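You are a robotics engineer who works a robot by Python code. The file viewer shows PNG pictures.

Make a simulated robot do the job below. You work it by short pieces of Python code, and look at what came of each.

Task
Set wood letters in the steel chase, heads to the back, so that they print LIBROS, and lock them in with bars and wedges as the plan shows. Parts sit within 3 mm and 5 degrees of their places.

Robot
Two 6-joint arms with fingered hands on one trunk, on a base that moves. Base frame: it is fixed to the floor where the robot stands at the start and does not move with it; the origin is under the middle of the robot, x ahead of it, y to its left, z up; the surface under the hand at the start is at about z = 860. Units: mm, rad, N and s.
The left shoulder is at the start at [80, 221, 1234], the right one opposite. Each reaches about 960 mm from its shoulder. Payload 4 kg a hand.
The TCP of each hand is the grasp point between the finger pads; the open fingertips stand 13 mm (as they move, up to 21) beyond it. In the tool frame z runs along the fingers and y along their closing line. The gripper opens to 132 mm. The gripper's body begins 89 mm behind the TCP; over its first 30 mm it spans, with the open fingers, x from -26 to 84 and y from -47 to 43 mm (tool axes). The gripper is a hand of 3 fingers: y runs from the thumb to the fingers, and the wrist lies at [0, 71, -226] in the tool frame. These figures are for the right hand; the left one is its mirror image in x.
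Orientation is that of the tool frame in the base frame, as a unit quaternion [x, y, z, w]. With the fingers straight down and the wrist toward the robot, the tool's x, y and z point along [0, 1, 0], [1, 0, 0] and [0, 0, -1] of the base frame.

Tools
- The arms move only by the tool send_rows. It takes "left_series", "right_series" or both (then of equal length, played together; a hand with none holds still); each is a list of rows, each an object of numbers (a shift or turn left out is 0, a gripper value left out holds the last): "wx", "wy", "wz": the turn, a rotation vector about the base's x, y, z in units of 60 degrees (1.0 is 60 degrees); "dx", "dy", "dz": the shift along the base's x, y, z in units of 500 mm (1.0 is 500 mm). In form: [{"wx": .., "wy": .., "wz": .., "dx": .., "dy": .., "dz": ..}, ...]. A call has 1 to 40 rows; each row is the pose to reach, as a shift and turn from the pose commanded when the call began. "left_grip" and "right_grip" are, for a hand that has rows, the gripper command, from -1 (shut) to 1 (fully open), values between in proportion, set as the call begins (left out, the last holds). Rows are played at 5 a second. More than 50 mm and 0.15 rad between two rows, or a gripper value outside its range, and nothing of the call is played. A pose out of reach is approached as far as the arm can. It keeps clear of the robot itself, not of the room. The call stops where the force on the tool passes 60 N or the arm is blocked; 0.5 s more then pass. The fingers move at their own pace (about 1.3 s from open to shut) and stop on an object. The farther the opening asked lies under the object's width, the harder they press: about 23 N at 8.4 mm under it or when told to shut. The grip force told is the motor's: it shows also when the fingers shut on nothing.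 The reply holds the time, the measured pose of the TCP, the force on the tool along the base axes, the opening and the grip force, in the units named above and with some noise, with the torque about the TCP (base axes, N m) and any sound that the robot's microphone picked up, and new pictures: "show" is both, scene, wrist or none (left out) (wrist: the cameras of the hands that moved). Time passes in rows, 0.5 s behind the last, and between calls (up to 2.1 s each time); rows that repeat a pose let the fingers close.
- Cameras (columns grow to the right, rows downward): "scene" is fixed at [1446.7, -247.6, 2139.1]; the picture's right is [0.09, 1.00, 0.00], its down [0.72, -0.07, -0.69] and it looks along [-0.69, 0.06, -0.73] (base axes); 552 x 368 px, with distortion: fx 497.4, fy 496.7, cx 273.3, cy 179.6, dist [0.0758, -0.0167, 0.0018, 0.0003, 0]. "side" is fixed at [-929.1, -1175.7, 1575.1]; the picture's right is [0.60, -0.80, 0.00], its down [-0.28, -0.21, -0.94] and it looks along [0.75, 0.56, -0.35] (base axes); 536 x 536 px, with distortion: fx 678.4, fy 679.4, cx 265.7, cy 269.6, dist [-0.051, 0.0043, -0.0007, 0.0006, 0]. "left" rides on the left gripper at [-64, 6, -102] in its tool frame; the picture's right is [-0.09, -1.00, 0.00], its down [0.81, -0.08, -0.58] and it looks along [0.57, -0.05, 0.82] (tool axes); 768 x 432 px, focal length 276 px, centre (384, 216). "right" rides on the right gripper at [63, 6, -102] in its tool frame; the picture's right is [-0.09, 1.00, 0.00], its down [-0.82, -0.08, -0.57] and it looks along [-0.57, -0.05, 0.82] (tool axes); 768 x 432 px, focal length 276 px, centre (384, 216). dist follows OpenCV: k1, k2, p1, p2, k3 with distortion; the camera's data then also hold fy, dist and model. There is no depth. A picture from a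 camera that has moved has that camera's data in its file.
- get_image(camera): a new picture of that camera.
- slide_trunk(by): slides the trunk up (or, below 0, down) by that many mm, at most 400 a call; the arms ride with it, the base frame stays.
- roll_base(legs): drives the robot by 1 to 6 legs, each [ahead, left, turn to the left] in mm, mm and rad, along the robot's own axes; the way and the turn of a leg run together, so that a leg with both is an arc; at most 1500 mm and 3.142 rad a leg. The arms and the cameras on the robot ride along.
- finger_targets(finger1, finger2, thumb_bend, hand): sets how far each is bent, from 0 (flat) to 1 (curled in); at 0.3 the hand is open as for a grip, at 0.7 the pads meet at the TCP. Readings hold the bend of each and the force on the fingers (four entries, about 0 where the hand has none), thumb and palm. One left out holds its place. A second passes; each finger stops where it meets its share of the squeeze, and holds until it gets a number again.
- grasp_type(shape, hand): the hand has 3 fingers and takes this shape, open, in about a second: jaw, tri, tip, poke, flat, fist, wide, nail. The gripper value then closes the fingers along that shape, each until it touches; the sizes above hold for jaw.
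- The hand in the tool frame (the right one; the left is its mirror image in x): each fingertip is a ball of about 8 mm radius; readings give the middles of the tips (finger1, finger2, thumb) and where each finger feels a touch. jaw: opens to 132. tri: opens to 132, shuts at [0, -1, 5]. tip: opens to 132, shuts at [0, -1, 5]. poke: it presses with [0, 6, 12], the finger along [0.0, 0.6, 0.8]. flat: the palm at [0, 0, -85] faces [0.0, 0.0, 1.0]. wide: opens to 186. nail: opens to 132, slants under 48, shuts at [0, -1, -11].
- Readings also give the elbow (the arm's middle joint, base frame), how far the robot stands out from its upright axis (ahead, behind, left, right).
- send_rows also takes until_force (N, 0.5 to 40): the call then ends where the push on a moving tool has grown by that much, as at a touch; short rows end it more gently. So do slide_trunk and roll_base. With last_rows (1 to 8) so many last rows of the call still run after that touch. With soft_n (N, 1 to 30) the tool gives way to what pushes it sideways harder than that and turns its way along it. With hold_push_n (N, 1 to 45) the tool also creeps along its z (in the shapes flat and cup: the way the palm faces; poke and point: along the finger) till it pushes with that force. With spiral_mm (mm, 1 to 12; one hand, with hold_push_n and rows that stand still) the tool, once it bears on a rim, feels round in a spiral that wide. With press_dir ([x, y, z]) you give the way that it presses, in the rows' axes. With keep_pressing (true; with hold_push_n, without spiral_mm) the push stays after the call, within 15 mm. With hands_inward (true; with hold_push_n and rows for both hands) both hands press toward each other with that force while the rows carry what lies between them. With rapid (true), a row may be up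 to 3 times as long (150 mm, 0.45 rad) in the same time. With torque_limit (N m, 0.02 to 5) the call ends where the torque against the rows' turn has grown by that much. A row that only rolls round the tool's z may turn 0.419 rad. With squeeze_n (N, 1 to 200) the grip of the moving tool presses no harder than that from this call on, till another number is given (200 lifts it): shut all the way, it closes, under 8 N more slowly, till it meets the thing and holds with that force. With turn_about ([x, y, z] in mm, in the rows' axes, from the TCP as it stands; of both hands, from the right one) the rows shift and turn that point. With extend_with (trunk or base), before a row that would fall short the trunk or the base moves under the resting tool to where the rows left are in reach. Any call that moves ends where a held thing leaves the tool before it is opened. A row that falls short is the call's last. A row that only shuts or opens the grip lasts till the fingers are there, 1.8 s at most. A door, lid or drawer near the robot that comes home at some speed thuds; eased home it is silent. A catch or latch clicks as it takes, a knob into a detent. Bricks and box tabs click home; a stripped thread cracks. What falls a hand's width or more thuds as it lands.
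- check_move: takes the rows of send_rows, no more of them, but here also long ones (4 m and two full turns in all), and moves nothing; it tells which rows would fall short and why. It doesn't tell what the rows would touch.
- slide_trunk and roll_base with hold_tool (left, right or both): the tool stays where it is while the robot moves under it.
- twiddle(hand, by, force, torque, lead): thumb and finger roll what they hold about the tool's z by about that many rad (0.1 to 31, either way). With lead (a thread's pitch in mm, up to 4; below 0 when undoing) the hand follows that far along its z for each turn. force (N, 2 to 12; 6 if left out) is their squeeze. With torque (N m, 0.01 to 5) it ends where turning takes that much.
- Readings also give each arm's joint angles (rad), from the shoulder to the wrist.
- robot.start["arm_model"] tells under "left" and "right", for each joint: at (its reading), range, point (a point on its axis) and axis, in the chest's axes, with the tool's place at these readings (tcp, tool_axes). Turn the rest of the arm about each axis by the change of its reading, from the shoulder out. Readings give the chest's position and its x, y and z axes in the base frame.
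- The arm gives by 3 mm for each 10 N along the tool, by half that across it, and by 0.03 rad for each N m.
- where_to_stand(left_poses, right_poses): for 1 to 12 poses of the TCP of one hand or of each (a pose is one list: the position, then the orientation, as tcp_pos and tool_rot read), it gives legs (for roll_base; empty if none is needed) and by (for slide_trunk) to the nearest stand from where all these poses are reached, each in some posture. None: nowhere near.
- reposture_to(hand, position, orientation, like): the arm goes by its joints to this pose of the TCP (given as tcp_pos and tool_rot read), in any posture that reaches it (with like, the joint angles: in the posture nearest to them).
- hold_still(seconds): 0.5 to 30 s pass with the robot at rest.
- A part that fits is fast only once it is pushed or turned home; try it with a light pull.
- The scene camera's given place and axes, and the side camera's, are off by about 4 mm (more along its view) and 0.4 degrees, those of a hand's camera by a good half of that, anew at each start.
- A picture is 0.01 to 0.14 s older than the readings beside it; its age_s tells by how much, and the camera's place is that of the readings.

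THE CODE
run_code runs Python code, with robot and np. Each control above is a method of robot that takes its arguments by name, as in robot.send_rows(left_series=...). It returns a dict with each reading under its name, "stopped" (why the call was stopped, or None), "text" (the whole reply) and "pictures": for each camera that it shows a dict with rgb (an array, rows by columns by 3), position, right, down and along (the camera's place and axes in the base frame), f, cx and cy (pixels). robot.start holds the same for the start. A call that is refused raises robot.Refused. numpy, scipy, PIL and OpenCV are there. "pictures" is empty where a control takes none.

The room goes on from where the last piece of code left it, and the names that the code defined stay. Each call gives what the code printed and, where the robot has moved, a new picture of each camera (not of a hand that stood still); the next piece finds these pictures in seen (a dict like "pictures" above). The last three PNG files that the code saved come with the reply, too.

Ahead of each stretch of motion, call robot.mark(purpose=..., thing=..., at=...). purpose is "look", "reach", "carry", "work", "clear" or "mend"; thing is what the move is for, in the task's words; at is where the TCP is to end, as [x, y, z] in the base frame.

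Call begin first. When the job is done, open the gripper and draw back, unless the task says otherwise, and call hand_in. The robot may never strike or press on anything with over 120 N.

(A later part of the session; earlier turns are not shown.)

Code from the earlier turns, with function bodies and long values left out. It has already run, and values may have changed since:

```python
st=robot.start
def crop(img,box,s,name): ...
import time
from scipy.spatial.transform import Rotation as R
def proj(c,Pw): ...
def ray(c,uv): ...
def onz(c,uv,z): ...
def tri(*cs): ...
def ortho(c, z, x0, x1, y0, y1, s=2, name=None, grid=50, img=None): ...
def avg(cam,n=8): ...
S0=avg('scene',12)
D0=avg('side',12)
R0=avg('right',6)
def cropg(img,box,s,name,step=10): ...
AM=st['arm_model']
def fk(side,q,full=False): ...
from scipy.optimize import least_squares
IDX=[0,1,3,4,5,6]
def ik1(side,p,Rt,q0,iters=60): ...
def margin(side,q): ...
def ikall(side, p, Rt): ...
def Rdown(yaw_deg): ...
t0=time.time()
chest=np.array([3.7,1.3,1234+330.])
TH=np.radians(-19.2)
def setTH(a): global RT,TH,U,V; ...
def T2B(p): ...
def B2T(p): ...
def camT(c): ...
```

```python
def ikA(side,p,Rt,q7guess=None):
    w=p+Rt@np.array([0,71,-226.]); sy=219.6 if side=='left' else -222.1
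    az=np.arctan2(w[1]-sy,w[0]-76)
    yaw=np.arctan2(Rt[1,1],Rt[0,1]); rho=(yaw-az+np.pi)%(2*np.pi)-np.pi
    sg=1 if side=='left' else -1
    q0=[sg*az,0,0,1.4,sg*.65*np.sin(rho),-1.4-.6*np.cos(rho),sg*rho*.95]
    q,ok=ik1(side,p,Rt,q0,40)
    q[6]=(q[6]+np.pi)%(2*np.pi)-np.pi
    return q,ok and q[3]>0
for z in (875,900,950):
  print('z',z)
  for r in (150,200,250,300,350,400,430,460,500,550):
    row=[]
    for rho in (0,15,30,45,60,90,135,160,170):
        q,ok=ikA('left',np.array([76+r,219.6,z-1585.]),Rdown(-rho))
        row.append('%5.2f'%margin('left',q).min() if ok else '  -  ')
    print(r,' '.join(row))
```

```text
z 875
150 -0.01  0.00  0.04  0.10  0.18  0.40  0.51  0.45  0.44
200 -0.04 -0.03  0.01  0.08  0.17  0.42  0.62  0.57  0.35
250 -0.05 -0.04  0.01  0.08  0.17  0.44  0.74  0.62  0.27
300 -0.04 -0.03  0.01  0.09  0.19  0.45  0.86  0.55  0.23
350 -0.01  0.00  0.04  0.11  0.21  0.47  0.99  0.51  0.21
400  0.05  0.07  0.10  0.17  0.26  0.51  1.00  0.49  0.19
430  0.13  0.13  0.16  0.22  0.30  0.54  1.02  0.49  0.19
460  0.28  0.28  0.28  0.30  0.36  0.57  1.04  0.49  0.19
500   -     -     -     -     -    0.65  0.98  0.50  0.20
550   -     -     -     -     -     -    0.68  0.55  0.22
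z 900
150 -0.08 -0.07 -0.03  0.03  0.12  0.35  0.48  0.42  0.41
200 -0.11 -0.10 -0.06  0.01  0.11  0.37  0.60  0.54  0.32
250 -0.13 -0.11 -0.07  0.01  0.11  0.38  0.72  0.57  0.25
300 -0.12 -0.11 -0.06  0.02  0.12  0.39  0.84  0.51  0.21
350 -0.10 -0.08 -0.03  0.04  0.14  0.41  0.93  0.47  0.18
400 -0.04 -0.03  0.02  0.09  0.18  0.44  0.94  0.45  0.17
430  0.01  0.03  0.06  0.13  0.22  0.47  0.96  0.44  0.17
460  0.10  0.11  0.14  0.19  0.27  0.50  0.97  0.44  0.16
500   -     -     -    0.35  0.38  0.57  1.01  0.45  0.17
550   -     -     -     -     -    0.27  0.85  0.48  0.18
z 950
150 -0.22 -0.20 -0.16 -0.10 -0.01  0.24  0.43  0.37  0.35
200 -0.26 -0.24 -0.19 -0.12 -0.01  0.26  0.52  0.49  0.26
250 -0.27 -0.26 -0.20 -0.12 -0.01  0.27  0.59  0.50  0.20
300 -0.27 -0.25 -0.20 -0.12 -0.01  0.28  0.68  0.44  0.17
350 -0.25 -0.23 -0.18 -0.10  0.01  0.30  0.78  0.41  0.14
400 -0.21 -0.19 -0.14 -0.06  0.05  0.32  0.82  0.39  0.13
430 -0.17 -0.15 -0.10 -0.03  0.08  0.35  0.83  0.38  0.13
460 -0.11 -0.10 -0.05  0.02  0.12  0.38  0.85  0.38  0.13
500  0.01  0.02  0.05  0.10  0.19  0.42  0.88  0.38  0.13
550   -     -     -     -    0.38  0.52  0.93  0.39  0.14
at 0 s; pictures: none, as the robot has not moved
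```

```python
def Rz(d): return R.from_euler('z',d,degrees=True).as_matrix()
# plan board in table frame
def plan_pts():
    s,t=np.meshgrid(np.linspace(0,1,44),np.linspace(0,1,16))
    return np.stack([478+154*t.ravel(),82-430*s.ravel(),857+262*t.ravel()],-1)
PL=plan_pts()
def segd(P,a,b):
    ab=b-a; t=np.clip((P-a)@ab/(ab@ab),0,1); return np.linalg.norm(P-a-np.outer(t,ab),axis=1).min()
def evalpose(stand,side,p,yaw,zc=1585,Rt=None):
    bu,bv,h=stand; Q=Rz(h); o=np.array([bu,bv,zc])+Q@np.array([3.7,1.3,0])
    Rt=Rdown(yaw) if Rt is None else Rt
    q,ok=ikA(side,Q.T@(np.array(p,float)-o),Q.T@Rt)
    if not ok: return None
    _,_,pts,_=fk(side,q,True); W=pts@Q.T+o
    return q,margin(side,q),segd(PL,W[3],W[5]),pts[3]
poses={'lightB':('right',(722,-85,873),0),'lightBup':('right',(722,-85,900),0),'lightA':('right',(322,-382,873),90),'darkA':('right',(398,-222,873),121),'darkAm':('right',(398,-222,873),-59),'darkB':('right',(512,-436,873),74),'darkBe':('right',(512,-436,873),164),'darkBe0':('right',(512,-436,873),-16),
'W1':('right',(280,-272,880),-17),'W1b':('right',(280,-272,880),163),'W2':('right',(260,-441,880),49),'W2b':('right',(260,-441,880),-131),
'pDL180':('right',(340,130,900),180),'pDL90':('right',(340,130,900),90),'pLB180':('right',(384,25,900),180),'pLB0':('right',(384,25,900),0),'pLF180':('right',(312,25,900),180),'pLF0':('right',(312,25,900),0),'pDR180':('right',(340,-80,900),180),'pDR0':('right',(340,-80,900),0),
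'pWF180':('right',(295,25,905),180),'pWF0':('right',(295,25,905),0),'pWR90':('right',(340,-100,905),90),'pWR-90':('right',(340,-100,905),-90),
'S':('left',(398,254,878),187),'O':('left',(326,243,878),-32),'O2':('left',(326,243,878),148),'R':('left',(312,427,878),0),'B':('left',(320,366,878),-78),'I':('left',(400,425,878),-9),'L':('left',(388,463,878),-4),
'pS180':('left',(350,100,902),180),'pS0':('left',(350,100,902),0),'pO0':('left',(350,66,902),0),'pB0':('left',(350,0,902),0),'pL180':('left',(350,-52,902),180),
'Sr':('right',(398,254,878),187),'Or':('right',(326,243,878),148)}
stands=[(-3.5,-1,19.2),(97,40,19.2),(130,30,5),(160,30,0),(120,60,10)]
print(stands)
for k,(side,p,yaw) in poses.items():
    s='%-8s'%k
    for sd in stands:
        e=evalpose(sd,side,p,yaw)
        s+=' |        -            ' if e is None else ' | j%d %5.2f c%4d q7%5.1f'%(IDX[e[1].argmin()]+1,e[1].min(),e[2],e[0][6])
    print(s)
```

```text
[(-3.5, -1, 19.2), (97, 40, 19.2), (130, 30, 5), (160, 30, 0), (120, 60, 10)]
lightB   |        -             |        -             |        -             |        -             |        -            
lightBup |        -             | j6  0.22 c  94 q7  0.1 |        -             |        -             |        -            
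lightA   | j2  0.78 c 256 q7 -1.9 | j1  0.38 c 256 q7 -2.5 | j2  0.63 c 256 q7 -2.2 | j2  0.60 c 256 q7 -2.2 | j1  0.58 c 256 q7 -2.4
darkA    | j2  0.77 c 222 q7 -1.7 | j2  0.53 c 222 q7 -1.9 | j2  0.57 c 222 q7 -1.6 | j2  0.55 c 222 q7 -1.6 | j2  0.55 c 222 q7 -1.9
darkAm   | j6  0.11 c 160 q7  0.7 | j6  0.03 c 160 q7  0.4 | j6  0.10 c 160 q7  0.6 | j6  0.11 c 160 q7  0.6 | j6  0.04 c 160 q7  0.4
darkB    | j6  0.74 c  79 q7 -1.5 | j6  0.86 c  79 q7 -1.7 | j6  0.78 c  79 q7 -1.6 | j6  0.77 c  79 q7 -1.6 | j6  0.85 c  79 q7 -1.7
darkBe   | j7  0.45 c 166 q7  2.6 | j1  0.58 c 166 q7  2.2 | j7  0.66 c 166 q7  2.3 | j7  0.67 c 166 q7  2.3 | j1  0.77 c 166 q7  2.2
darkBe0  | j6  0.21 c 111 q7 -0.3 | j6  0.11 c 105 q7 -0.5 | j6  0.07 c 108 q7 -0.4 | j6  0.05 c 107 q7 -0.4 | j6  0.12 c 105 q7 -0.5
W1       | j6 -0.02 c 238 q7 -0.2 | j6  0.16 c 238 q7 -0.7 | j6  0.10 c 238 q7 -0.5 | j6  0.12 c 238 q7 -0.5 | j6  0.14 c 238 q7 -0.7
W1b      | j2  0.47 c 354 q7  2.3 | j1 -0.34 c 354 q7  1.3 | j1 -0.05 c 354 q7  1.3 | j1 -0.15 c 336 q7  1.2 | j1 -0.11 c 354 q7  1.4
W2       | j1  0.62 c 276 q7 -1.6 | j1  0.20 c 276 q7 -1.9 | j1  0.56 c 276 q7 -1.8 | j1  0.61 c 276 q7 -1.8 | j1  0.39 c 276 q7 -1.9
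W2b      | j1  0.18 c 382 q7  0.9 | j1 -0.13 c 364 q7  0.7 | j6  0.08 c 368 q7  0.7 | j6  0.06 c 364 q7  0.7 | j1  0.05 c 366 q7  0.7
pDL180   | j6  0.78 c 319 q7 -1.8 | j6  0.60 c 319 q7 -1.5 | j1  0.51 c 319 q7 -1.6 | j1  0.38 c 319 q7 -1.6 | j1  0.58 c 319 q7 -1.6
pDL90    | j6 -0.01 c 281 q7 -0.5 | j6 -0.10 c 280 q7 -0.3 | j6 -0.08 c 280 q7 -0.3 | j6 -0.09 c 280 q7 -0.3 | j6 -0.10 c 280 q7 -0.3
pLB180   | j4  0.87 c 278 q7 -2.0 | j2  0.65 c 278 q7 -1.7 | j1  0.76 c 278 q7 -1.8 | j1  0.62 c 278 q7 -1.7 | j2  0.66 c 278 q7 -1.8
pLB0     | j6 -0.00 c 156 q7  0.7 | j6  0.04 c 156 q7  0.7 | j6  0.06 c 156 q7  0.8 | j6  0.08 c 156 q7  0.8 | j6  0.03 c 156 q7  0.7
pLF180   | j2  0.78 c 340 q7 -1.8 | j6  0.60 c 340 q7 -1.4 | j1  0.44 c 340 q7 -1.5 | j1  0.30 c 340 q7 -1.5 | j1  0.49 c 340 q7 -1.4
pLF0     | j6  0.05 c 218 q7  0.8 | j6  0.17 c 218 q7  0.9 | j6  0.17 c 218 q7  1.0 | j6  0.20 c 218 q7  1.0 | j6  0.16 c 218 q7  0.9
pDR180   | j2  0.61 c 316 q7 -2.2 | j2  0.37 c 316 q7 -1.6 | j2  0.48 c 316 q7 -1.6 | j2  0.49 c 316 q7 -1.6 | j2  0.39 c 316 q7 -1.7
pDR0     | j6 -0.07 c 194 q7  0.4 | j6  0.01 c 194 q7  0.4 | j6  0.02 c 194 q7  0.6 | j6  0.05 c 194 q7  0.6 | j6 -0.00 c 194 q7  0.4
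pWF180   | j2  0.76 c 357 q7 -1.7 | j1  0.50 c 357 q7 -1.3 | j1  0.36 c 357 q7 -1.4 | j1  0.22 c 357 q7 -1.4 | j1  0.39 c 357 q7 -1.4
pWF0     | j6  0.05 c 235 q7  0.8 | j6  0.20 c 235 q7  1.0 | j6  0.20 c 235 q7  1.0 | j6  0.23 c 235 q7  1.1 | j6  0.18 c 235 q7  0.9
pWR90    | j6  0.15 c 257 q7 -0.9 | j6  0.14 c 257 q7 -0.7 | j6  0.06 c 257 q7 -0.7 | j6  0.04 c 257 q7 -0.6 | j6  0.15 c 257 q7 -0.7
pWR-90   | j6  0.62 c 257 q7  1.5 | j2  0.45 c 257 q7  1.1 | j2  0.48 c 257 q7  1.5 | j2  0.45 c 257 q7  1.5 | j2  0.46 c 257 q7  1.2
S        | j7  0.00 c 302 q7 -3.0 | j7  0.27 c 302 q7 -2.7 | j7  0.24 c 302 q7 -2.8 | j7  0.24 c 302 q7 -2.8 | j7  0.50 c 302 q7 -2.5
O        | j6  0.03 c 238 q7 -0.5 | j6 -0.02 c 238 q7 -0.3 | j6  0.03 c 238 q7 -0.3 | j6  0.07 c 238 q7 -0.3 | j6 -0.02 c 238 q7 -0.2
O2       | j7  0.86 c 366 q7  2.1 | j2  0.64 c 366 q7  2.2 | j2  0.43 c 366 q7  1.8 | j2  0.34 c 366 q7  1.3 | j2  0.50 c 366 q7  2.4
R        | j6  0.06 c 402 q7 -0.5 | j6  0.02 c 402 q7 -0.5 | j6  0.13 c 398 q7 -0.7 | j6  0.22 c 386 q7 -0.9 | j6  0.06 c 402 q7 -0.6
B        | j6  0.57 c 328 q7 -1.4 | j6  0.54 c 328 q7 -1.3 | j2  0.60 c 328 q7 -1.4 | j2  0.49 c 328 q7 -1.5 | j6  0.54 c 328 q7 -1.2
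I        | j6  0.20 c 357 q7 -0.5 | j6  0.05 c 357 q7 -0.5 | j6  0.09 c 354 q7 -0.7 | j6  0.14 c 349 q7 -0.8 | j6  0.04 c 357 q7 -0.6
L        | j6  0.23 c 401 q7 -0.5 | j6  0.06 c 400 q7 -0.6 | j6  0.11 c 389 q7 -0.7 | j6  0.16 c 376 q7 -0.8 | j6  0.05 c 398 q7 -0.6
pS180    | j7  0.48 c 309 q7 -2.5 | j1  0.75 c 309 q7 -2.1 | j2  0.65 c 309 q7 -1.8 | j1  0.54 c 309 q7 -1.6 | j1  0.67 c 309 q7 -1.9
pS0      | j6 -0.05 c 187 q7  0.3 | j6 -0.04 c 187 q7  0.6 | j6  0.01 c 187 q7  0.7 | j6  0.07 c 187 q7  0.7 | j6  0.01 c 187 q7  0.7
pO0      | j6 -0.02 c 186 q7  0.4 | j6 -0.01 c 186 q7  0.6 | j6  0.04 c 186 q7  0.8 | j6  0.10 c 186 q7  0.9 | j6  0.04 c 186 q7  0.8
pB0      | j6  0.06 c 186 q7  0.5 | j6  0.07 c 186 q7  0.8 | j6  0.10 c 186 q7  0.9 | j6  0.16 c 186 q7  1.0 | j6  0.12 c 186 q7  0.9
pL180    | j1  0.73 c 308 q7 -2.1 | j1  0.46 c 308 q7 -1.9 | j1  0.48 c 308 q7 -1.7 | j1  0.42 c 308 q7 -1.6 | j1  0.45 c 308 q7 -1.7
Sr       | j4  0.93 c 302 q7 -1.8 | j6  0.81 c 294 q7 -1.7 | j1  0.61 c 296 q7 -1.7 | j1  0.49 c 295 q7 -1.6 | j1  0.70 c 295 q7 -1.7
Or       | j6  0.49 c 362 q7 -1.1 | j6  0.31 c 343 q7 -1.0 | j6  0.37 c 350 q7 -1.0 | j1  0.35 c 348 q7 -1.0 | j6  0.32 c 345 q7 -1.0
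at 0 s; pictures: none, as the robot has not moved
```

```python
def show(r,sides=('left','right')):
    print('t',r['time'],'stopped',r['stopped'])
    for s in sides:
        if s+'_tcp_pos' not in r: continue
        p=np.array(r[s+'_tcp_pos']); Rm=R.from_quat(r[s+'_tool_rot']).as_matrix(); y=RT.T@Rm[:,1]
        print(s,'T',B2T(p),'yaw %.1f'%np.degrees(np.arctan2(y[1],y[0])),'z',np.round(RT.T@Rm[:,2],3).tolist(),'F',B2T(r[s+'_wrist_force']),'w',r[s+'_gripper_width'],'g',r[s+'_grip_force'],'q',r[s+'_joint angles'])
robot.mark(purpose='reach',thing='short dark bar',at=T2B([398,-222,1000]).tolist())
r=robot.slide_trunk(by=345); print(r['text'])
r=robot.roll_base(legs=[[112,6,0]]); print(r['text']); show(r)
```

```text
time: 4.9
left_tcp_pos: [533.0, 686.6, 1187.3]
left_tool_rot: [0.686, 0.684, 0.246, -0.004]
left_wrist_force: [0.2, 0.5, 0.7]
left_wrist_torque: [0.01, 0.02, 0.04]
left_gripper_width: 131.9
left_grip_force: 0.0
left_shape: jaw
left_bend: [0.3, 0.3, 0.3]
left_finger forces: [0.0, 0.1, 0.0, 0.1, 0.1, 0.1]
left_fingertips: [[-12.2, 73.2, 5.1], [11.7, 74.2, 5.5], [-0.2, -75.1, 3.7]]
left_joint angles: [0.716, 0.651, 0.0, 1.36, -0.532, -2.019, -0.826]
left_elbow: [274.9, 392.2, 1299.3]
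right_tcp_pos: [247.2, -232.4, 1631.7]
right_tool_rot: [0.707, 0.707, -0.001, 0.001]
right_wrist_force: [-0.4, 0.1, 0.4]
right_wrist_torque: [0.03, -0.01, 0.0]
right_gripper_width: 131.8
right_grip_force: 0.0
right_shape: jaw
right_bend: [0.3, 0.3, 0.3]
right_finger forces: [0.0, 0.0, 0.0, 0.1, 0.0, 0.0]
right_fingertips: [[12.4, 74.0, 4.3], [-12.0, 73.8, 4.6], [-0.5, -74.9, 3.4]]
right_joint angles: [0.054, 1.384, 0.0, 2.293, 0.038, 1.909, -0.028]
right_elbow: [454.5, -242.6, 1545.1]
trunk travel left (down, up): [-831.0, 9.0]
robot x, y, heading: [-3.7, -0.1, -0.001]
stands out: [617.0, 290.0, 706.0, 295.0]
chest position: [3.4, 0.7, 1576.0]
chest axes: [[1.0, 0.0, -0.0031], [0.0, 1.0, -0.0011], [0.0031, 0.0011, 1.0]]
time: 7.1
left_tcp_pos: [640.9, 691.7, 1189.0]
left_tool_rot: [0.685, 0.685, 0.248, -0.004]
left_wrist_force: [-0.8, 0.5, -0.1]
left_wrist_torque: [-0.03, -0.01, -0.02]
left_gripper_width: 131.9
left_grip_force: 0.0
left_shape: jaw
left_bend: [0.3, 0.3, 0.3]
left_finger forces: [0.0, 0.1, 0.1, 0.0, 0.0, 0.0]
left_fingertips: [[-12.2, 73.2, 5.1], [11.7, 74.2, 5.5], [-0.2, -75.1, 3.7]]
left_joint angles: [0.717, 0.649, 0.0, 1.365, -0.532, -2.021, -0.827]
left_elbow: [384.5, 393.9, 1299.1]
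right_tcp_pos: [356.0, -227.0, 1631.6]
right_tool_rot: [0.707, 0.707, -0.001, 0.001]
right_wrist_force: [-0.2, 0.6, 0.1]
right_wrist_torque: [0.01, 0.01, 0.01]
right_gripper_width: 131.8
right_grip_force: 0.0
right_shape: jaw
right_bend: [0.3, 0.3, 0.3]
right_finger forces: [0.0, 0.1, 0.0, 0.0, 0.0, 0.0]
right_fingertips: [[12.4, 74.0, 4.3], [-12.0, 73.8, 4.6], [-0.5, -74.9, 3.4]]
right_joint angles: [0.056, 1.388, 0.0, 2.293, 0.038, 1.906, -0.03]
right_elbow: [568.3, -235.7, 1548.4]
trunk travel left (down, up): [-828.0, 12.0]
robot x, y, heading: [111.6, 5.6, -0.002]
stands out: [614.0, 290.0, 706.0, 295.0]
chest position: [114.7, 8.0, 1576.8]
chest axes: [[1.0, 0.0001, -0.0017], [-0.0001, 1.0, -0.0009], [0.0017, 0.0009, 1.0]]
t 7.1 stopped None
left T [ 377.77  864.   1189.  ] yaw 15.5 z [0.202, 0.436, -0.877] F [-0.92  0.21 -0.1 ] w 131.9 g 0.0 q [0.717, 0.649, 0.0, 1.365, -0.532, -2.021, -0.827]
right T [ 410.85  -97.3  1631.6 ] yaw 19.2 z [0.001, -0.003, -1.0] F [-0.39  0.5   0.1 ] w 131.8 g 0.0 q [0.056, 1.388, 0.0, 2.293, 0.038, 1.906, -0.03]
at 7 s; pictures: scene, right, left, side
```

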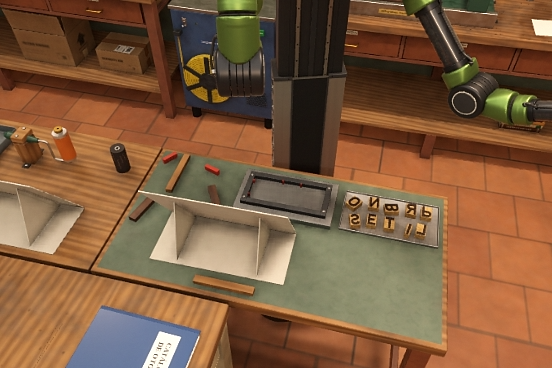

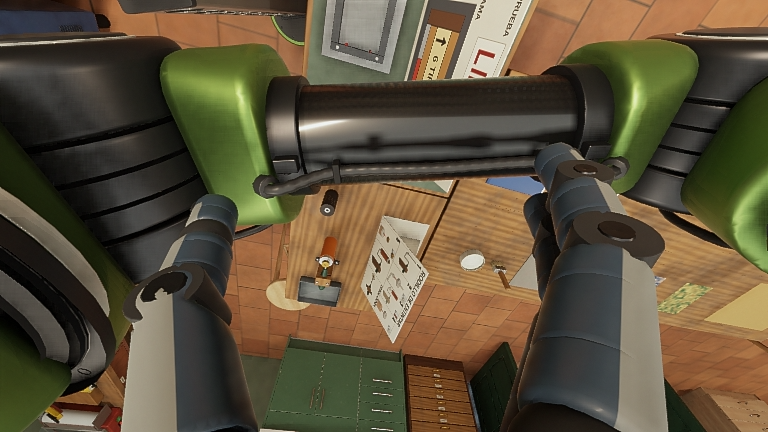

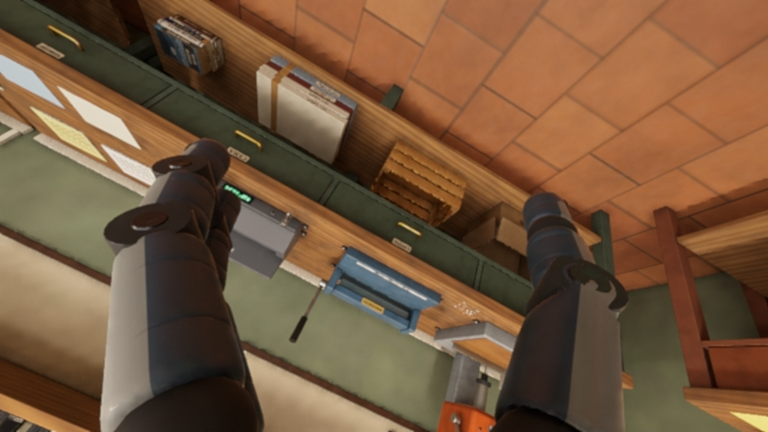

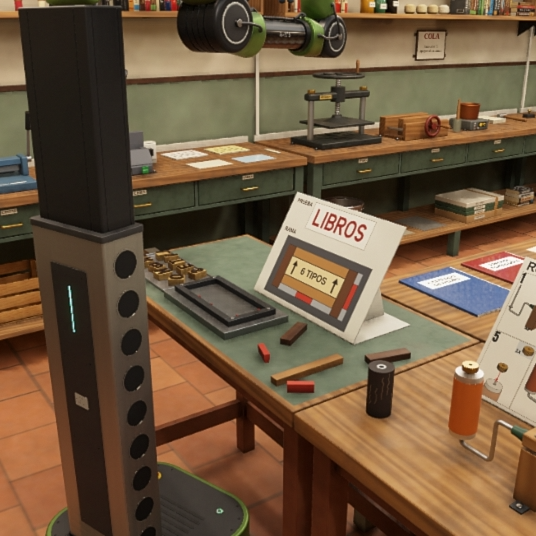

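```python
cur=r
def chestT(r=None):
    r=r or cur
    C=np.array(r['chest axes']).T; u_,_,v_=np.linalg.svd(C); C=u_@v_
    return RT.T@C, B2T(r['chest position'])
def toChest(p,Rt,dz=0):
    C,o=chestT(); return C.T@(np.asarray(p,float)-o-[0,0,dz]),C.T@Rt
def fkT(side,q):
    C,o=chestT(); p,Rm,pts,_=fk(side,q,True); return C@p+o,C@Rm,pts@C.T+o
q0=np.array(cur['right_joint angles'])
print(fkT('right',q0)[0])
for tgt,yaw in (((398,-222,1000),121),((398,-222,1000),31),((398,-222,1000),-59),((398,-222,1000),-149),((398,-222,1000),180),((322,-382,1000),90),((322,-382,1000),-90),((550,-150,1250),180),((550,-150,1250),90)):
    for q in ikall('right',*toChest(tgt,Rdown(yaw))):
        P_=np.array([fkT('right',q0+(q-q0)*s)[0] for s in np.linspace(0,1,21)])
        dev=max(segd(p[None],P_[0],P_[-1]) for p in P_)
        print(tgt,yaw,q[IDX],'marg %.2f dev %.0f len %.0f'%(margin('right',q).min(),dev,np.linalg.norm(np.diff(P_,axis=0),axis=1).sum()))
```

```text
[ 407.95  -98.42 1633.61]
(398, -222, 1000) 121 [ 0.53 -0.75  2.28 -0.57 -1.09 -2.16] marg 0.28 dev 367 len 1407
(398, -222, 1000) 121 [ 0.54 -0.75  2.28  2.58  1.09  0.98] marg 0.28 dev 288 len 940
(398, -222, 1000) 31 [ 0.56 -0.46  2.14 -0.56 -2.15 -0.96] marg -0.15 dev 440 len 1651
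(398, -222, 1000) 31 [ 0.56 -0.46  2.14  2.58  2.15  2.18] marg -0.15 dev 277 len 912
(398, -222, 1000) -59 [ 1.   -0.4   2.11  0.33 -2.34  0.52] marg -0.34 dev 468 len 1661
(398, -222, 1000) -59 [ 1.   -0.4   2.11 -2.82  2.35 -2.63] marg -0.34 dev 291 len 1016
(398, -222, 1000) -149 [ 1.28 -0.65  2.24  0.69 -1.54  1.65] marg 0.32 dev 437 len 1458
(398, -222, 1000) -149 [ 1.28 -0.65  2.24 -2.45  1.54 -1.49] marg 0.32 dev 251 len 943
(398, -222, 1000) 180 [ 1.16 -0.75  2.28  0.56 -1.09  2.16] marg 0.28 dev 404 len 1359
(398, -222, 1000) 180 [ 1.16 -0.75  2.28 -2.58  1.09 -0.98] marg 0.28 dev 268 len 986
(322, -382, 1000) 90 [ 1.52 -0.53  2.19 -0.29 -1.01 -2.68] marg 0.32 dev 424 len 1526
(322, -382, 1000) 90 [ 1.52 -0.53  2.19  2.85  1.01  0.46] marg 0.01 dev 321 len 1024
(322, -382, 1000) -90 [ 1.68 -0.16  1.91  0.22 -2.43  0.34] marg -0.42 dev 541 len 1787
(322, -382, 1000) -90 [ 1.68 -0.16  1.91 -2.93  2.43 -2.81] marg -0.42 dev 345 len 1200
(550, -150, 1250) 180 [ 0.38 -0.04  2.65  0.03 -1.91  3.12] marg -0.11 dev 338 len 1284
(550, -150, 1250) 180 [ 0.38 -0.04  2.65 -3.11  1.91 -0.03] marg -0.25 dev 202 len 647
(550, -150, 1250) 90 [ 0.14  0.13  2.43 -1.11 -2.36 -2.28] marg -0.35 dev 389 len 1467
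(550, -150, 1250) 90 [0.14 0.13 2.43 2.03 2.36 0.87] marg -0.35 dev 127 len 507
at 7 s; pictures: none, as the robot has not moved
```

```python
for i in range(4):
    g=robot.get_image(camera='right'); c=g['pictures']['right']; print(list(g.keys()) if i==0 else '',c['position'],np.round(c['along'],4).tolist())
from scipy.interpolate import CubicSpline
from scipy.optimize import minimize
def rotm(a,th):
    K=np.array([[0,-a[2],a[1]],[a[2],0,-a[0]],[-a[1],a[0],0]]); 
    return np.eye(3)+np.sin(th)[:,None,None]*K+(1-np.cos(th))[:,None,None]*(K@K)
def fkv(side,Q):
    m=AM[side]; n=len(Q); Rm=np.tile(np.eye(3),(n,1,1)); t=np.zeros((n,3)); pts=[]
    for i in range(7):
        p0=np.array(m['point'][i]); pts.append(Rm@p0+t)
        if i==2: continue
        a=np.array(m['axis'][i]); a=a/np.linalg.norm(a); L=rotm(a,Q[:,i]-m['at'][i])
        t=t+np.einsum('nij,nj->ni',Rm,p0-L@p0); Rm=Rm@L
    T=np.array(m['tool_axes']).T; u_,_,v_=np.linalg.svd(T); T=u_@v_
    C,o=chestT()
    return (Rm@np.array(m['tcp'])+t)@C.T+o, C@Rm@T, np.stack(pts,1)@C.T+o
qe,ok=ikA('right',*toChest((390,-228,965),Rdown(62))); print(qe,ok,margin('right',qe))
N=48; ss=np.linspace(0,1,N); kn=np.linspace(0,1,7)
rg=np.array(AM['right']['range'])
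PLc=PL[::3]
def mkQ(x):
    K=np.zeros((7,7)); K[0]=q0;K[-1]=qe; K[1:-1][:,IDX]=x.reshape(5,6)
    return CubicSpline(kn,K,bc_type='natural')(ss)
def res(x):
    Q=mkQ(x); p,Rm,pts=fkv('right',Q)
    dp=np.diff(p,axis=0)/50; dR=(Rm[1:]-Rm[:-1]).reshape(-1,9)/1.414/.15; dq=np.diff(Q,axis=0)/.25
    mg=np.minimum(Q-rg[:,0],rg[:,1]-Q)[:,IDX]
    pen=np.maximum(0,.08-mg)*20
    body=np.concatenate([p[:,None],(p*.5+pts[:,5]*.5)[:,None],pts[:,5:6],((pts[:,5]+pts[:,3])/2)[:,None]],1)
    dpl=np.linalg.norm(body[:,:,None]-PLc[None,None],axis=-1).min(-1)
    pl=np.maximum(0,150-dpl)/15
    low=np.maximum(0,(960+np.minimum(1,(1-ss)*5)*120)-p[:,2])/15
    # keep the tool away from own upper arm
    wgt=np.exp(-(Q[1:,5]/.35)**2); null=(dq[:,4]-dq[:,6]*NS)*wgt*4
    acc=np.diff(dp,axis=0)*3
    return np.r_[dp.ravel(),dR.ravel(),dq.ravel(),pen.ravel(),pl.ravel(),low,null,acc.ravel()]
_,_,_,ax=fk('right',np.array([0,0,0,1,0,0,0.]),True); NS=np.sign(ax[4]@ax[6]); print('axes at q6=0',ax[4],ax[6])
best=[]
for m5 in (1.3,-1.3,0):
    K=q0+(qe-q0)*kn[1:-1,None]; K[:,4]+=m5*np.sin(np.pi*kn[1:-1])
    o=least_squares(res,K[:,IDX].ravel(),max_nfev=60); Q=mkQ(o.x); p,Rm,pts=fkv('right',Q)
    ang=R.from_matrix(Rm[1:]@Rm[:-1].transpose(0,2,1)).magnitude()
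    print(m5,o.cost,'len',np.linalg.norm(np.diff(p,axis=0),axis=1).sum(),'rot',ang.sum()); best.append((o.cost,o.x))
xb=min(best,key=lambda a:a[0])[1]; Q=mkQ(xb); p,Rm,pts=fkv('right',Q)
for i in range(0,N,3): print(Q[i,IDX],p[i].round(0),Rm[i][:,2],pts[i,5].round(0))
```

```text
['stopped', 'text', 'taken', 'pictures'] [ 360.8 -162.8 1734.1] [-0.0529, -0.5741, -0.8171]
 [ 360.8 -162.8 1734.1] [-0.0529, -0.5741, -0.8171]
 [ 360.8 -162.8 1734.1] [-0.0529, -0.5741, -0.8171]
 [ 360.8 -162.8 1734.1] [-0.0529, -0.5741, -0.8171]
[ 0.49 -0.56  0.    2.1  -0.67 -1.76 -1.29] True [1.38 0.59 0.47 2.2  0.25 1.71]
axes at q6=0 [ 0.84  0.   -0.54] [ 0.84  0.   -0.54]
1.3 26.41226501083912 len 808.7799271819539 rot 5.817304177982552
-1.3 26.411402258695933 len 810.6615318799891 rot 5.805127764748534
0 26.412122850588883 len 808.8193697028635 rot 5.816687656781777
[ 0.06  1.39  2.29  0.04  1.91 -0.03] [ 408.  -98. 1634.] [ 0.  0. -1.] [ 474.  -75. 1859.]
[ 0.23  1.15  2.29 -0.14  1.89 -0.17] [ 417.  -81. 1598.] [-0.26  0.16 -0.95] [ 543. -107. 1796.]
[ 0.38  0.9   2.29 -0.31  1.86 -0.32] [ 434.  -65. 1564.] [-0.42  0.38 -0.83] [ 590. -156. 1717.]
[ 0.51  0.64  2.29 -0.47  1.8  -0.45] [ 454.  -51. 1531.] [-0.47  0.62 -0.63] [ 609. -203. 1625.]
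[ 0.61  0.36  2.3  -0.62  1.71 -0.57] [ 476.  -37. 1497.] [-0.41  0.82 -0.4 ] [ 599. -237. 1526.]
[ 0.68  0.08  2.3  -0.74  1.58 -0.7 ] [ 497.  -25. 1461.] [-0.24  0.96 -0.17] [ 563. -250. 1429.]
[ 0.72 -0.2   2.31 -0.82  1.41 -0.84] [ 515.  -18. 1423.] [0.   1.   0.03] [ 507. -242. 1346.]
[ 0.74 -0.46  2.33 -0.87  1.21 -0.97] [ 528.  -21. 1380.] [0.29 0.95 0.12] [ 440. -220. 1288.]
[ 0.74 -0.68  2.35 -0.88  0.97 -1.08] [ 534.  -33. 1332.] [0.55 0.83 0.09] [ 377. -193. 1256.]
[ 0.72 -0.85  2.38 -0.88  0.68 -1.15] [ 533.  -57. 1284.] [ 0.73  0.68 -0.03] [ 329. -170. 1247.]
[ 0.67 -0.97  2.41 -0.86  0.35 -1.19] [ 522.  -89. 1234.] [ 0.83  0.52 -0.21] [ 296. -155. 1252.]
[ 0.6  -1.05  2.46 -0.85 -0.03 -1.19] [ 498. -127. 1184.] [ 0.83  0.35 -0.43] [ 276. -146. 1264.]
[ 0.52 -1.08  2.49 -0.82 -0.45 -1.19] [ 461. -168. 1136.] [ 0.75  0.19 -0.64] [ 270. -143. 1273.]
[ 0.46 -1.03  2.47 -0.8  -0.86 -1.19] [ 420. -203. 1086.] [ 0.59  0.04 -0.81] [ 282. -143. 1268.]
[ 0.44 -0.9   2.37 -0.75 -1.22 -1.22] [ 392. -226. 1033.] [ 0.38 -0.04 -0.93] [ 317. -146. 1242.]
[ 0.46 -0.71  2.22 -0.7  -1.55 -1.26] [ 384. -232.  985.] [ 0.15 -0.05 -0.99] [ 375. -155. 1209.]
at 7 s; pictures: none, as the robot has not moved
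```

```python
def Rtilt(yaw,tilt,az=None):
    # fingers lean outward (toward az) by tilt deg
    az=yaw if az is None else az
    a=np.radians(az); axis=np.array([np.sin(a),-np.cos(a),0])
    return R.from_rotvec(-axis*np.radians(tilt)*-1).as_matrix()@Rdown(yaw)
print(Rtilt(0,20)[:,2])
def cold(ptsT):
    C,o=chestT(); l=(ptsT-o)@C
    dx=np.maximum(np.maximum(l[...,0]+58,-290-l[...,0]),0); dy=np.maximum(np.abs(l[...,1])-120,0)
    return np.hypot(dx,dy)
for z,t in ((873,0),(890,0),(910,0),(930,0),(940,3),(960,8),(1000,15),(1050,25)):
  for dz in (0,-20,-30):
    q,ok=ikA('right',*toChest((720,-85,z),Rtilt(0,t),dz))
    if ok:
        _,_,pts=fkT('right',q); pts=pts+[0,0,dz]; print(z,t,dz,q[IDX],'m %.2f'%margin('right',q).min(),'clr %.0f wrist %.0f'%(segd(PL,pts[3],pts[5]),np.linalg.norm(PL-pts[5],axis=1).min()))
    else: print(z,t,dz,'no')
```

```text
[ 0.34  0.   -0.94]
873 0 0 no
873 0 -20 [ 0.24  0.6   0.56  0.07 -1.86  0.1 ] m 0.15 clr 62 wrist 160
873 0 -30 [ 0.24  0.57  0.65  0.07 -1.91  0.1 ] m 0.09 clr 53 wrist 160
890 0 0 [ 0.24  0.61  0.52  0.07 -1.84  0.09] m 0.17 clr 79 wrist 159
890 0 -20 [ 0.24  0.55  0.7   0.07 -1.95  0.1 ] m 0.06 clr 63 wrist 159
890 0 -30 [ 0.24  0.53  0.77  0.07 -2.    0.11] m 0.01 clr 56 wrist 159
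910 0 0 [ 0.24  0.55  0.7   0.07 -1.95  0.1 ] m 0.06 clr 81 wrist 160
910 0 -20 [ 0.24  0.51  0.83  0.07 -2.04  0.11] m -0.03 clr 68 wrist 160
910 0 -30 [ 0.24  0.5   0.88  0.07 -2.08  0.11] m -0.07 clr 63 wrist 160
930 0 0 [ 0.24  0.51  0.83  0.07 -2.04  0.11] m -0.03 clr 87 wrist 163
930 0 -20 [ 0.24  0.49  0.93  0.07 -2.12  0.12] m -0.11 clr 76 wrist 163
930 0 -30 [ 0.24  0.48  0.98  0.08 -2.15  0.12] m -0.14 clr 71 wrist 163
940 3 0 [ 0.23  0.45  0.97  0.07 -2.07  0.12] m -0.06 clr 86 wrist 155
940 3 -20 [ 0.23  0.43  1.06  0.07 -2.14  0.12] m -0.13 clr 77 wrist 155
940 3 -30 [ 0.23  0.43  1.1   0.07 -2.17  0.12] m -0.16 clr 72 wrist 155
960 8 0 [ 0.23  0.37  1.18  0.06 -2.1   0.12] m -0.09 clr 91 wrist 147
960 8 -20 [ 0.23  0.36  1.25  0.07 -2.16  0.13] m -0.15 clr 84 wrist 147
960 8 -30 [ 0.23  0.36  1.28  0.07 -2.19  0.13] m -0.18 clr 80 wrist 147
1000 15 0 [ 0.22  0.27  1.44  0.06 -2.14  0.13] m -0.14 clr 114 wrist 153
1000 15 -20 [ 0.22  0.28  1.49  0.06 -2.2   0.14] m -0.19 clr 108 wrist 153
1000 15 -30 [ 0.22  0.28  1.51  0.06 -2.23  0.14] m -0.22 clr 105 wrist 153
1050 25 0 [ 0.21  0.18  1.71  0.04 -2.14  0.14] m -0.14 clr 150 wrist 175
1050 25 -20 [ 0.21  0.19  1.75  0.04 -2.2   0.14] m -0.19 clr 145 wrist 175
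1050 25 -30 [ 0.21  0.2   1.77  0.04 -2.23  0.14] m -0.22 clr 142 wrist 175
at 7 s; pictures: none, as the robot has not moved
```

```python
qe,ok=ikA('right',*toChest((722,-85,945),Rtilt(0,12))); print(qe,ok,margin('right',qe))
N=56; ss=np.linspace(0,1,N); kn=np.linspace(0,1,8)
def mkQ(x):
    K=np.zeros((8,7)); K[0]=q0;K[-1]=qe; K[1:-1][:,IDX]=x.reshape(6,6)
    return CubicSpline(kn,K,bc_type='natural')(ss)
PLe=np.stack([np.full(44,632.),82-430*np.linspace(0,1,44),np.full(44,1119.)],-1); PLc=np.r_[PLe,PL[::7]]
def clr(Q):
    p,Rm,pts=fkv('right',Q)
    w=pts[:,5];e=pts[:,3]
    hand=np.stack([p+Rm@np.array(o_) for o_ in ([0,0,0],[0,75,0],[0,-75,0],[70,0,-100],[0,0,-100])],1)
    dh=np.linalg.norm(hand[:,:,None]-PLc[None,None],axis=-1).min(-1)
    dw=np.linalg.norm(w[:,None]-PLc[None],axis=-1).min(-1)
    fa=np.stack([e+(w-e)*t for t in np.linspace(0,1,12)],1)
    df=np.linalg.norm(fa[:,:,None]-PLc[None,None],axis=-1).min((-1,-2))
    return p,Rm,pts,dh,dw,df
def res(x):
    Q=mkQ(x); p,Rm,pts,dh,dw,df=clr(Q)
    dp=np.diff(p,axis=0)/40; dR=(Rm[1:]-Rm[:-1]).reshape(-1,9)/1.414/.15; dq=np.diff(Q,axis=0)/.25
    mg=np.minimum(Q-rg[:,0],rg[:,1]-Q)[:,IDX]
    pen=np.maximum(0,.07-mg)*30
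    pl=np.r_[np.maximum(0,95-dh).ravel(),np.maximum(0,135-dw),np.maximum(0,85-df)]/8
    col=np.maximum(0,130-cold(pts[:,3]))/10
    wgt=np.exp(-(Q[1:,5]/.35)**2); null=(dq[:,4]-dq[:,6]*NS)*wgt*4
    acc=np.diff(dp,axis=0)*3
    return np.r_[dp.ravel(),dR.ravel(),dq.ravel(),pen.ravel(),pl,col,null,acc.ravel()]
best=[]
for m5 in (1.2,-1.2):
    K=q0+(qe-q0)*kn[1:-1,None]; K[:,4]+=m5*np.sin(np.pi*kn[1:-1])
    o=least_squares(res,K[:,IDX].ravel(),max_nfev=40); Q=mkQ(o.x); p,Rm,pts,dh,dw,df=clr(Q)
    ang=R.from_matrix(Rm[1:]@Rm[:-1].transpose(0,2,1)).magnitude()
    print(m5,o.cost,'len',np.linalg.norm(np.diff(p,axis=0),axis=1).sum(),'rot',ang.sum()); best.append((o.cost,o.x))
    for i in list(range(0,N,4))+[N-1]: print(i,Q[i,IDX],p[i].round(0),Rm[i][:,2],pts[i,5].round(0),'h%d w%d f%d c%d'%(dh[i].min(),dw[i],df[i],cold(pts[i,3])))
```

```text
[ 0.23  0.33  0.    1.2   0.06 -2.01  0.12] True [ 1.64  1.48  1.16  2.81 -0.    2.88]
1.2 27.67731237821323 len 922.8430773686604 rot 5.967009216574845
0 [ 0.06  1.39  2.29  0.04  1.91 -0.03] [ 408.  -98. 1634.] [ 0.  0. -1.] [ 474.  -75. 1859.] h537 w757 f428 c524
4 [-0.02  1.1   2.18  0.24  1.87  0.03] [ 444. -115. 1612.] [-0.33 -0.28 -0.9 ] [ 572.  -19. 1785.] h479 w669 f326 c495
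8 [-0.09  0.83  2.07  0.42  1.79  0.09] [ 488. -127. 1583.] [-0.52 -0.56 -0.64] [ 635.   34. 1674.] h421 w555 f255 c441
12 [-0.13  0.58  1.99  0.58  1.65  0.15] [ 536. -137. 1553.] [-0.53 -0.8  -0.28] [ 657.   66. 1549.] h374 w430 f236 c375
16 [-0.15  0.34  1.94  0.7   1.43  0.2 ] [ 590. -144. 1518.] [-0.37 -0.92  0.09] [ 646.   68. 1431.] h336 w312 f238 c305
20 [-0.13  0.13  1.93  0.78  1.14  0.24] [ 642. -146. 1476.] [-0.08 -0.92  0.39] [ 615.   43. 1337.] h304 w218 f206 c239
24 [-0.06 -0.04  1.94  0.82  0.79  0.26] [ 691. -144. 1427.] [ 0.25 -0.8   0.55] [ 582.    0. 1275.] h255 w163 f163 c187
28 [ 0.05 -0.15  1.96  0.83  0.38  0.27] [ 736. -137. 1373.] [ 0.56 -0.62  0.55] [ 559.  -47. 1244.] h203 w144 f144 c153
32 [ 0.18 -0.2   1.98  0.81 -0.07  0.25] [ 772. -128. 1314.] [ 0.8  -0.4   0.44] [ 552.  -92. 1235.] h162 w140 f140 c136
36 [ 0.31 -0.18  1.97  0.75 -0.54  0.23] [ 799. -117. 1252.] [ 0.96 -0.18  0.22] [ 564. -132. 1240.] h131 w139 f139 c141
40 [ 0.39 -0.09  1.91  0.65 -0.97  0.22] [ 818. -108. 1187.] [ 1.   -0.   -0.06] [ 595. -159. 1250.] h113 w135 f135 c173
44 [ 0.39  0.05  1.78  0.49 -1.32  0.23] [ 831.  -99. 1121.] [ 0.93  0.1  -0.36] [ 647. -161. 1256.] h112 w138 f133 c223
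48 [ 0.34  0.18  1.6   0.32 -1.61  0.22] [ 822.  -91. 1053.] [ 0.75  0.11 -0.65] [ 698. -141. 1248.] h114 w145 f123 c270
52 [ 0.28  0.27  1.38  0.17 -1.85  0.17] [775. -85. 984.] [ 0.47  0.07 -0.88] [ 732. -111. 1215.] h107 w138 f98 c301
55 [ 0.23  0.33  1.2   0.06 -2.01  0.12] [722. -85. 945.] [ 0.21  0.   -0.98] [ 744.  -85. 1180.] h99 w128 f78 c318
-1.2 27.462559395054882 len 907.8248245414768 rot 5.99704861194259
0 [ 0.06  1.39  2.29  0.04  1.91 -0.03] [ 408.  -98. 1634.] [ 0.  0. -1.] [ 474.  -75. 1859.] h537 w757 f428 c524
4 [0.   1.09 2.16 0.15 1.86 0.02] [ 437. -107. 1614.] [-0.39 -0.24 -0.89] [ 582.  -25. 1782.] h480 w664 f322 c495
8 [-0.04  0.81  2.04  0.26  1.77  0.08] [ 473. -113. 1589.] [-0.66 -0.48 -0.58] [ 654.   20. 1663.] h427 w543 f249 c441
12 [-0.07  0.56  1.93  0.35  1.63  0.13] [ 513. -118. 1564.] [-0.73 -0.67 -0.15] [ 680.   46. 1528.] h388 w412 f232 c374
16 [-0.08  0.32  1.88  0.41  1.43  0.18] [ 558. -120. 1534.] [-0.59 -0.75  0.29] [ 666.   45. 1404.] h360 w286 f223 c303
20 [-0.07  0.11  1.87  0.46  1.16  0.22] [ 604. -120. 1498.] [-0.3  -0.72  0.62] [ 625.   21. 1309.] h316 w190 f182 c233
24 [-0.03 -0.07  1.9   0.48  0.83  0.25] [ 652. -115. 1453.] [ 0.07 -0.61  0.79] [ 581.  -13. 1253.] h255 w143 f143 c179
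28 [ 0.03 -0.17  1.93  0.48  0.47  0.27] [ 702. -106. 1400.] [ 0.42 -0.46  0.78] [ 552.  -45. 1228.] h204 w134 f134 c147
32 [ 0.12 -0.22  1.96  0.47  0.06  0.26] [ 747.  -97. 1338.] [ 0.71 -0.3   0.64] [ 542.  -74. 1223.] h161 w137 f137 c132
36 [ 0.2  -0.21  1.98  0.44 -0.38  0.24] [ 782.  -89. 1269.] [ 0.91 -0.15  0.38] [ 549. -100. 1231.] h126 w139 f139 c131
40 [ 0.27 -0.14  1.94  0.39 -0.82  0.23] [ 808.  -83. 1197.] [ 1.   -0.02  0.06] [ 579. -117. 1244.] h105 w135 f135 c157
44 [ 0.29  0.01  1.83  0.31 -1.24  0.23] [ 827.  -79. 1129.] [ 0.95  0.06 -0.29] [ 633. -123. 1257.] h107 w137 f136 c209
48 [ 0.28  0.16  1.64  0.22 -1.58  0.21] [ 821.  -80. 1061.] [ 0.78  0.08 -0.62] [ 689. -117. 1253.] h111 w145 f126 c262
52 [ 0.25  0.26  1.4   0.13 -1.84  0.17] [776. -81. 987.] [ 0.48  0.05 -0.87] [ 728. -100. 1218.] h105 w138 f100 c298
55 [ 0.23  0.33  1.2   0.06 -2.01  0.12] [722. -85. 945.] [ 0.21  0.   -0.98] [ 744.  -85. 1180.] h99 w128 f78 c318
at 7 s; pictures: none, as the robot has not moved
```

```python
from scipy.spatial.transform import Slerp
def poseT(side,r=None):
    r=r or cur
    return B2T(r[side+'_tcp_pos']), RT.T@R.from_quat(r[side+'_tool_rot']).as_matrix()
def timing(P,Rs,vmax=42,wmax=.135,ramp=4,nmin=3):
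    # dense path -> samples with a smooth speed profile
    Rs=R.from_matrix(Rs) if not isinstance(Rs,R) else Rs
    d=np.maximum(np.linalg.norm(np.diff(P,axis=0),axis=1)/vmax,(Rs[1:]*Rs[:-1].inv()).magnitude()/wmax)+1e-6
    s=np.r_[0,np.cumsum(d)]; L=s[-1]
    for n in range(nmin,200):
        t=(np.arange(n)+.5); rp=min(ramp,n/2)
        v=np.minimum(1,np.minimum(t,n-t)/rp); v=np.sin(v*np.pi/2)**1.3
        if v.sum()>=L: break
    sk=np.minimum(np.cumsum(v)/v.sum()*L,L)
    return np.stack([np.interp(sk,s,P[:,i]) for i in range(3)],1), Slerp(s,Rs)(sk).as_matrix()
def mkrows(p0,R0_,Ps,Rs):
    rows=[]
    for p,Rm in zip(Ps,Rs):
        d=RT@(p-p0)/500; w=RT@R.from_matrix(Rm@R0_.T).as_rotvec()/(np.pi/3)
        rows.append(dict(dx=float(d[0]),dy=float(d[1]),dz=float(d[2]),wx=float(w[0]),wy=float(w[1]),wz=float(w[2])))
    return rows
def gval(w): return float(np.clip(w/66-1,-1,1))
ss=np.linspace(0,1,221); Qd=mkQ(best[0][1]); Pd,Rd,_=fkv('right',Qd)
p0,Rr0=poseT('right')
Pd=Pd+(p0-Pd[0])*(1-ss)[:,None]
cut=156
Ps,Rs=timing(Pd[:cut+1],Rd[:cut+1]); print(len(Ps),Ps[-1],Qd[cut])
rows1=mkrows(p0,Rr0,Ps,Rs)
print(robot.check_move(right_series=rows1)['text'])
Pa,Ra=timing(Pd,Rd,vmax=70,wmax=.2); print(len(Pa))
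print(robot.check_move(right_series=mkrows(p0,Rr0,Pa,Ra))['text'])
```

```text
36 [ 814.3  -110.49 1202.71] [ 0.38 -0.12  0.    1.94  0.68 -0.87  0.22]
right hand would fall short: row 26, 27 (row 26: joint 5 at its end (1 is at the shoulder); short by 19.0 mm and 4.677 rad; another posture of the arm reaches the last pose; with extend_with the robot looks for a place from which the rows are in reach)
right fingertips at the last pose, as now bent (base frame): [[720.0, -418.0, 1261.0], [714.0, -433.0, 1243.0], [758.0, -323.0, 1152.0]]
34
right hand would fall short: row 18, 19 (row 18: joint 5 at its end (1 is at the shoulder); short by 27.0 mm and 4.695 rad; another posture of the arm reaches the last pose; with extend_with the robot looks for a place from which the rows are in reach)
right fingertips at the last pose, as now bent (base frame): [[728.0, -332.0, 955.0], [720.0, -354.0, 955.0], [586.0, -295.0, 925.0]]
at 7 s; pictures: scene, side
```

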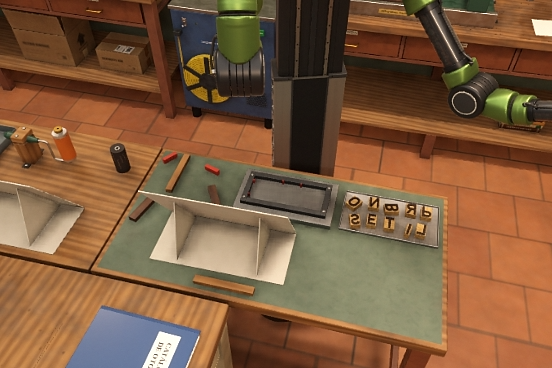

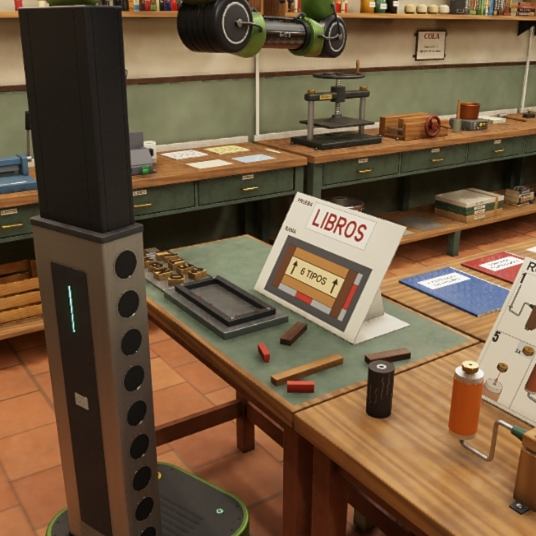

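```python
def mkrows(p0,R0_,Ps,Rs):
    rows=[]; prev=np.zeros(3)
    for p,Rm in zip(Ps,Rs):
        d=RT@(p-p0)/500; w=RT@R.from_matrix(Rm@R0_.T).as_rotvec(); n=np.linalg.norm(w)
        if n>1e-6:
            w2=w-2*np.pi*w/n
            if np.linalg.norm(w2-prev)<np.linalg.norm(w-prev): w=w2
        prev=w; w=w/(np.pi/3)
        rows.append(dict(dx=float(d[0]),dy=float(d[1]),dz=float(d[2]),wx=float(w[0]),wy=float(w[1]),wz=float(w[2])))
    return rows
def rowsteps(rows):
    A=np.array([[0]*6]+[[r_[k] for k in ('dx','dy','dz','wx','wy','wz')] for r_ in rows],float); D=np.diff(A,axis=0)
    return (np.linalg.norm(D[:,:3],axis=1)*500).max(),(np.linalg.norm(D[:,3:],axis=1)*np.pi/3).max()
rows1=mkrows(p0,Rr0,Ps,Rs); print(rowsteps(rows1),rows1[-1])
print(robot.check_move(right_series=rows1)['text'])
```

```text
(np.float64(23.586311230489486), np.float64(0.13420431841097258)) {'dx': 0.7533464580452441, 'dy': -0.29028285453694513, 'dz': -0.8577870298057987, 'wx': -0.8341354741455809, 'wy': 3.5491972594135075, 'wz': 2.033073675404247}
every row is in reach
right fingertips at the last pose, as now bent (base frame): [[720.0, -418.0, 1261.0], [714.0, -433.0, 1243.0], [758.0, -323.0, 1152.0]]
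at 7 s; pictures: scene, side
```

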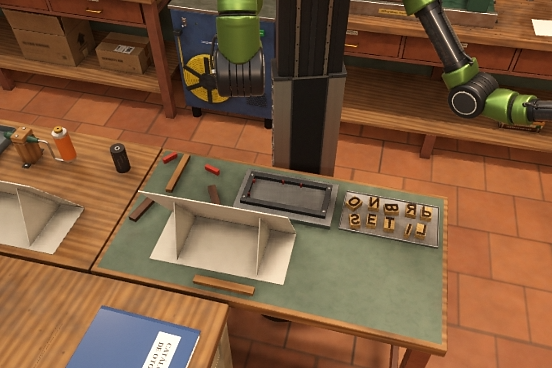

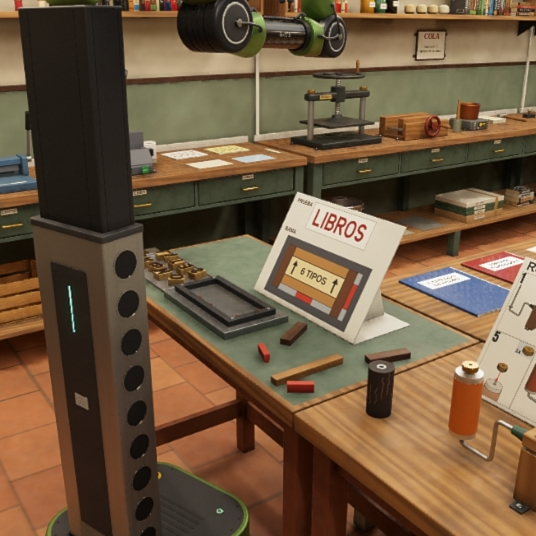

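```python
robot.mark(purpose='reach',thing='long bar behind the plan',at=T2B([720,-85,872]).tolist())
cur=robot.send_rows(right_series=rows1,right_grip=gval(52)); show(cur,['right']); print(cur['text'])
```

```text
t 15.8 stopped None
right T [ 814.5  -110.06 1203.1 ] yaw -92.8 z [0.999, -0.036, 0.014] F [-0.32 -0.    0.4 ] w 52.0 g 0.1 q [0.382, -0.12, 0.0, 1.944, 0.679, -0.878, 0.22]
time: 15.8
left_tcp_pos: [641.7, 694.0, 1188.4]
left_tool_rot: [0.685, 0.685, 0.248, -0.004]
left_wrist_force: [0.3, -0.8, -0.2]
left_wrist_torque: [0.0, -0.01, 0.05]
left_gripper_width: 131.9
left_grip_force: 0.1
left_shape: jaw
left_bend: [0.3, 0.3, 0.3]
left_finger forces: [0.0, 0.0, 0.1, 0.1, 0.0, 0.1]
left_fingertips: [[-12.2, 73.2, 5.1], [11.7, 74.2, 5.5], [-0.2, -75.1, 3.7]]
left_joint angles: [0.716, 0.653, 0.0, 1.358, -0.532, -2.019, -0.826]
left_elbow: [384.5, 397.2, 1301.7]
right_tcp_pos: [733.0, -371.8, 1203.1]
right_tool_rot: [0.69, 0.128, 0.605, 0.375]
right_wrist_force: [-0.3, 0.1, 0.4]
right_wrist_torque: [-0.01, -0.03, -0.02]
right_gripper_width: 52.0
right_grip_force: 0.1
right_shape: jaw
right_bend: [0.55, 0.55, 0.54]
right_finger forces: [0.0, 0.0, 0.0, 0.0, 0.0, 0.0]
right_fingertips: [[11.6, 32.8, 5.1], [-11.8, 33.1, 4.7], [-0.2, -34.7, 3.7]]
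right_joint angles: [0.382, -0.12, 0.0, 1.944, 0.679, -0.878, 0.22]
right_elbow: [182.4, -211.0, 1197.7]
right joints allow a turn about the tool's z of: [1.92, -3.84]
trunk travel left (down, up): [-828.0, 12.0]
robot x, y, heading: [111.6, 5.6, -0.002]
stands out: [650.0, 290.0, 706.0, 428.0]
chest position: [113.9, 6.6, 1575.3]
chest axes: [[1.0, 0.0001, -0.0022], [-0.0002, 1.0, -0.0009], [0.0022, 0.0009, 1.0]]
at 16 s; pictures: scene, right, side
```

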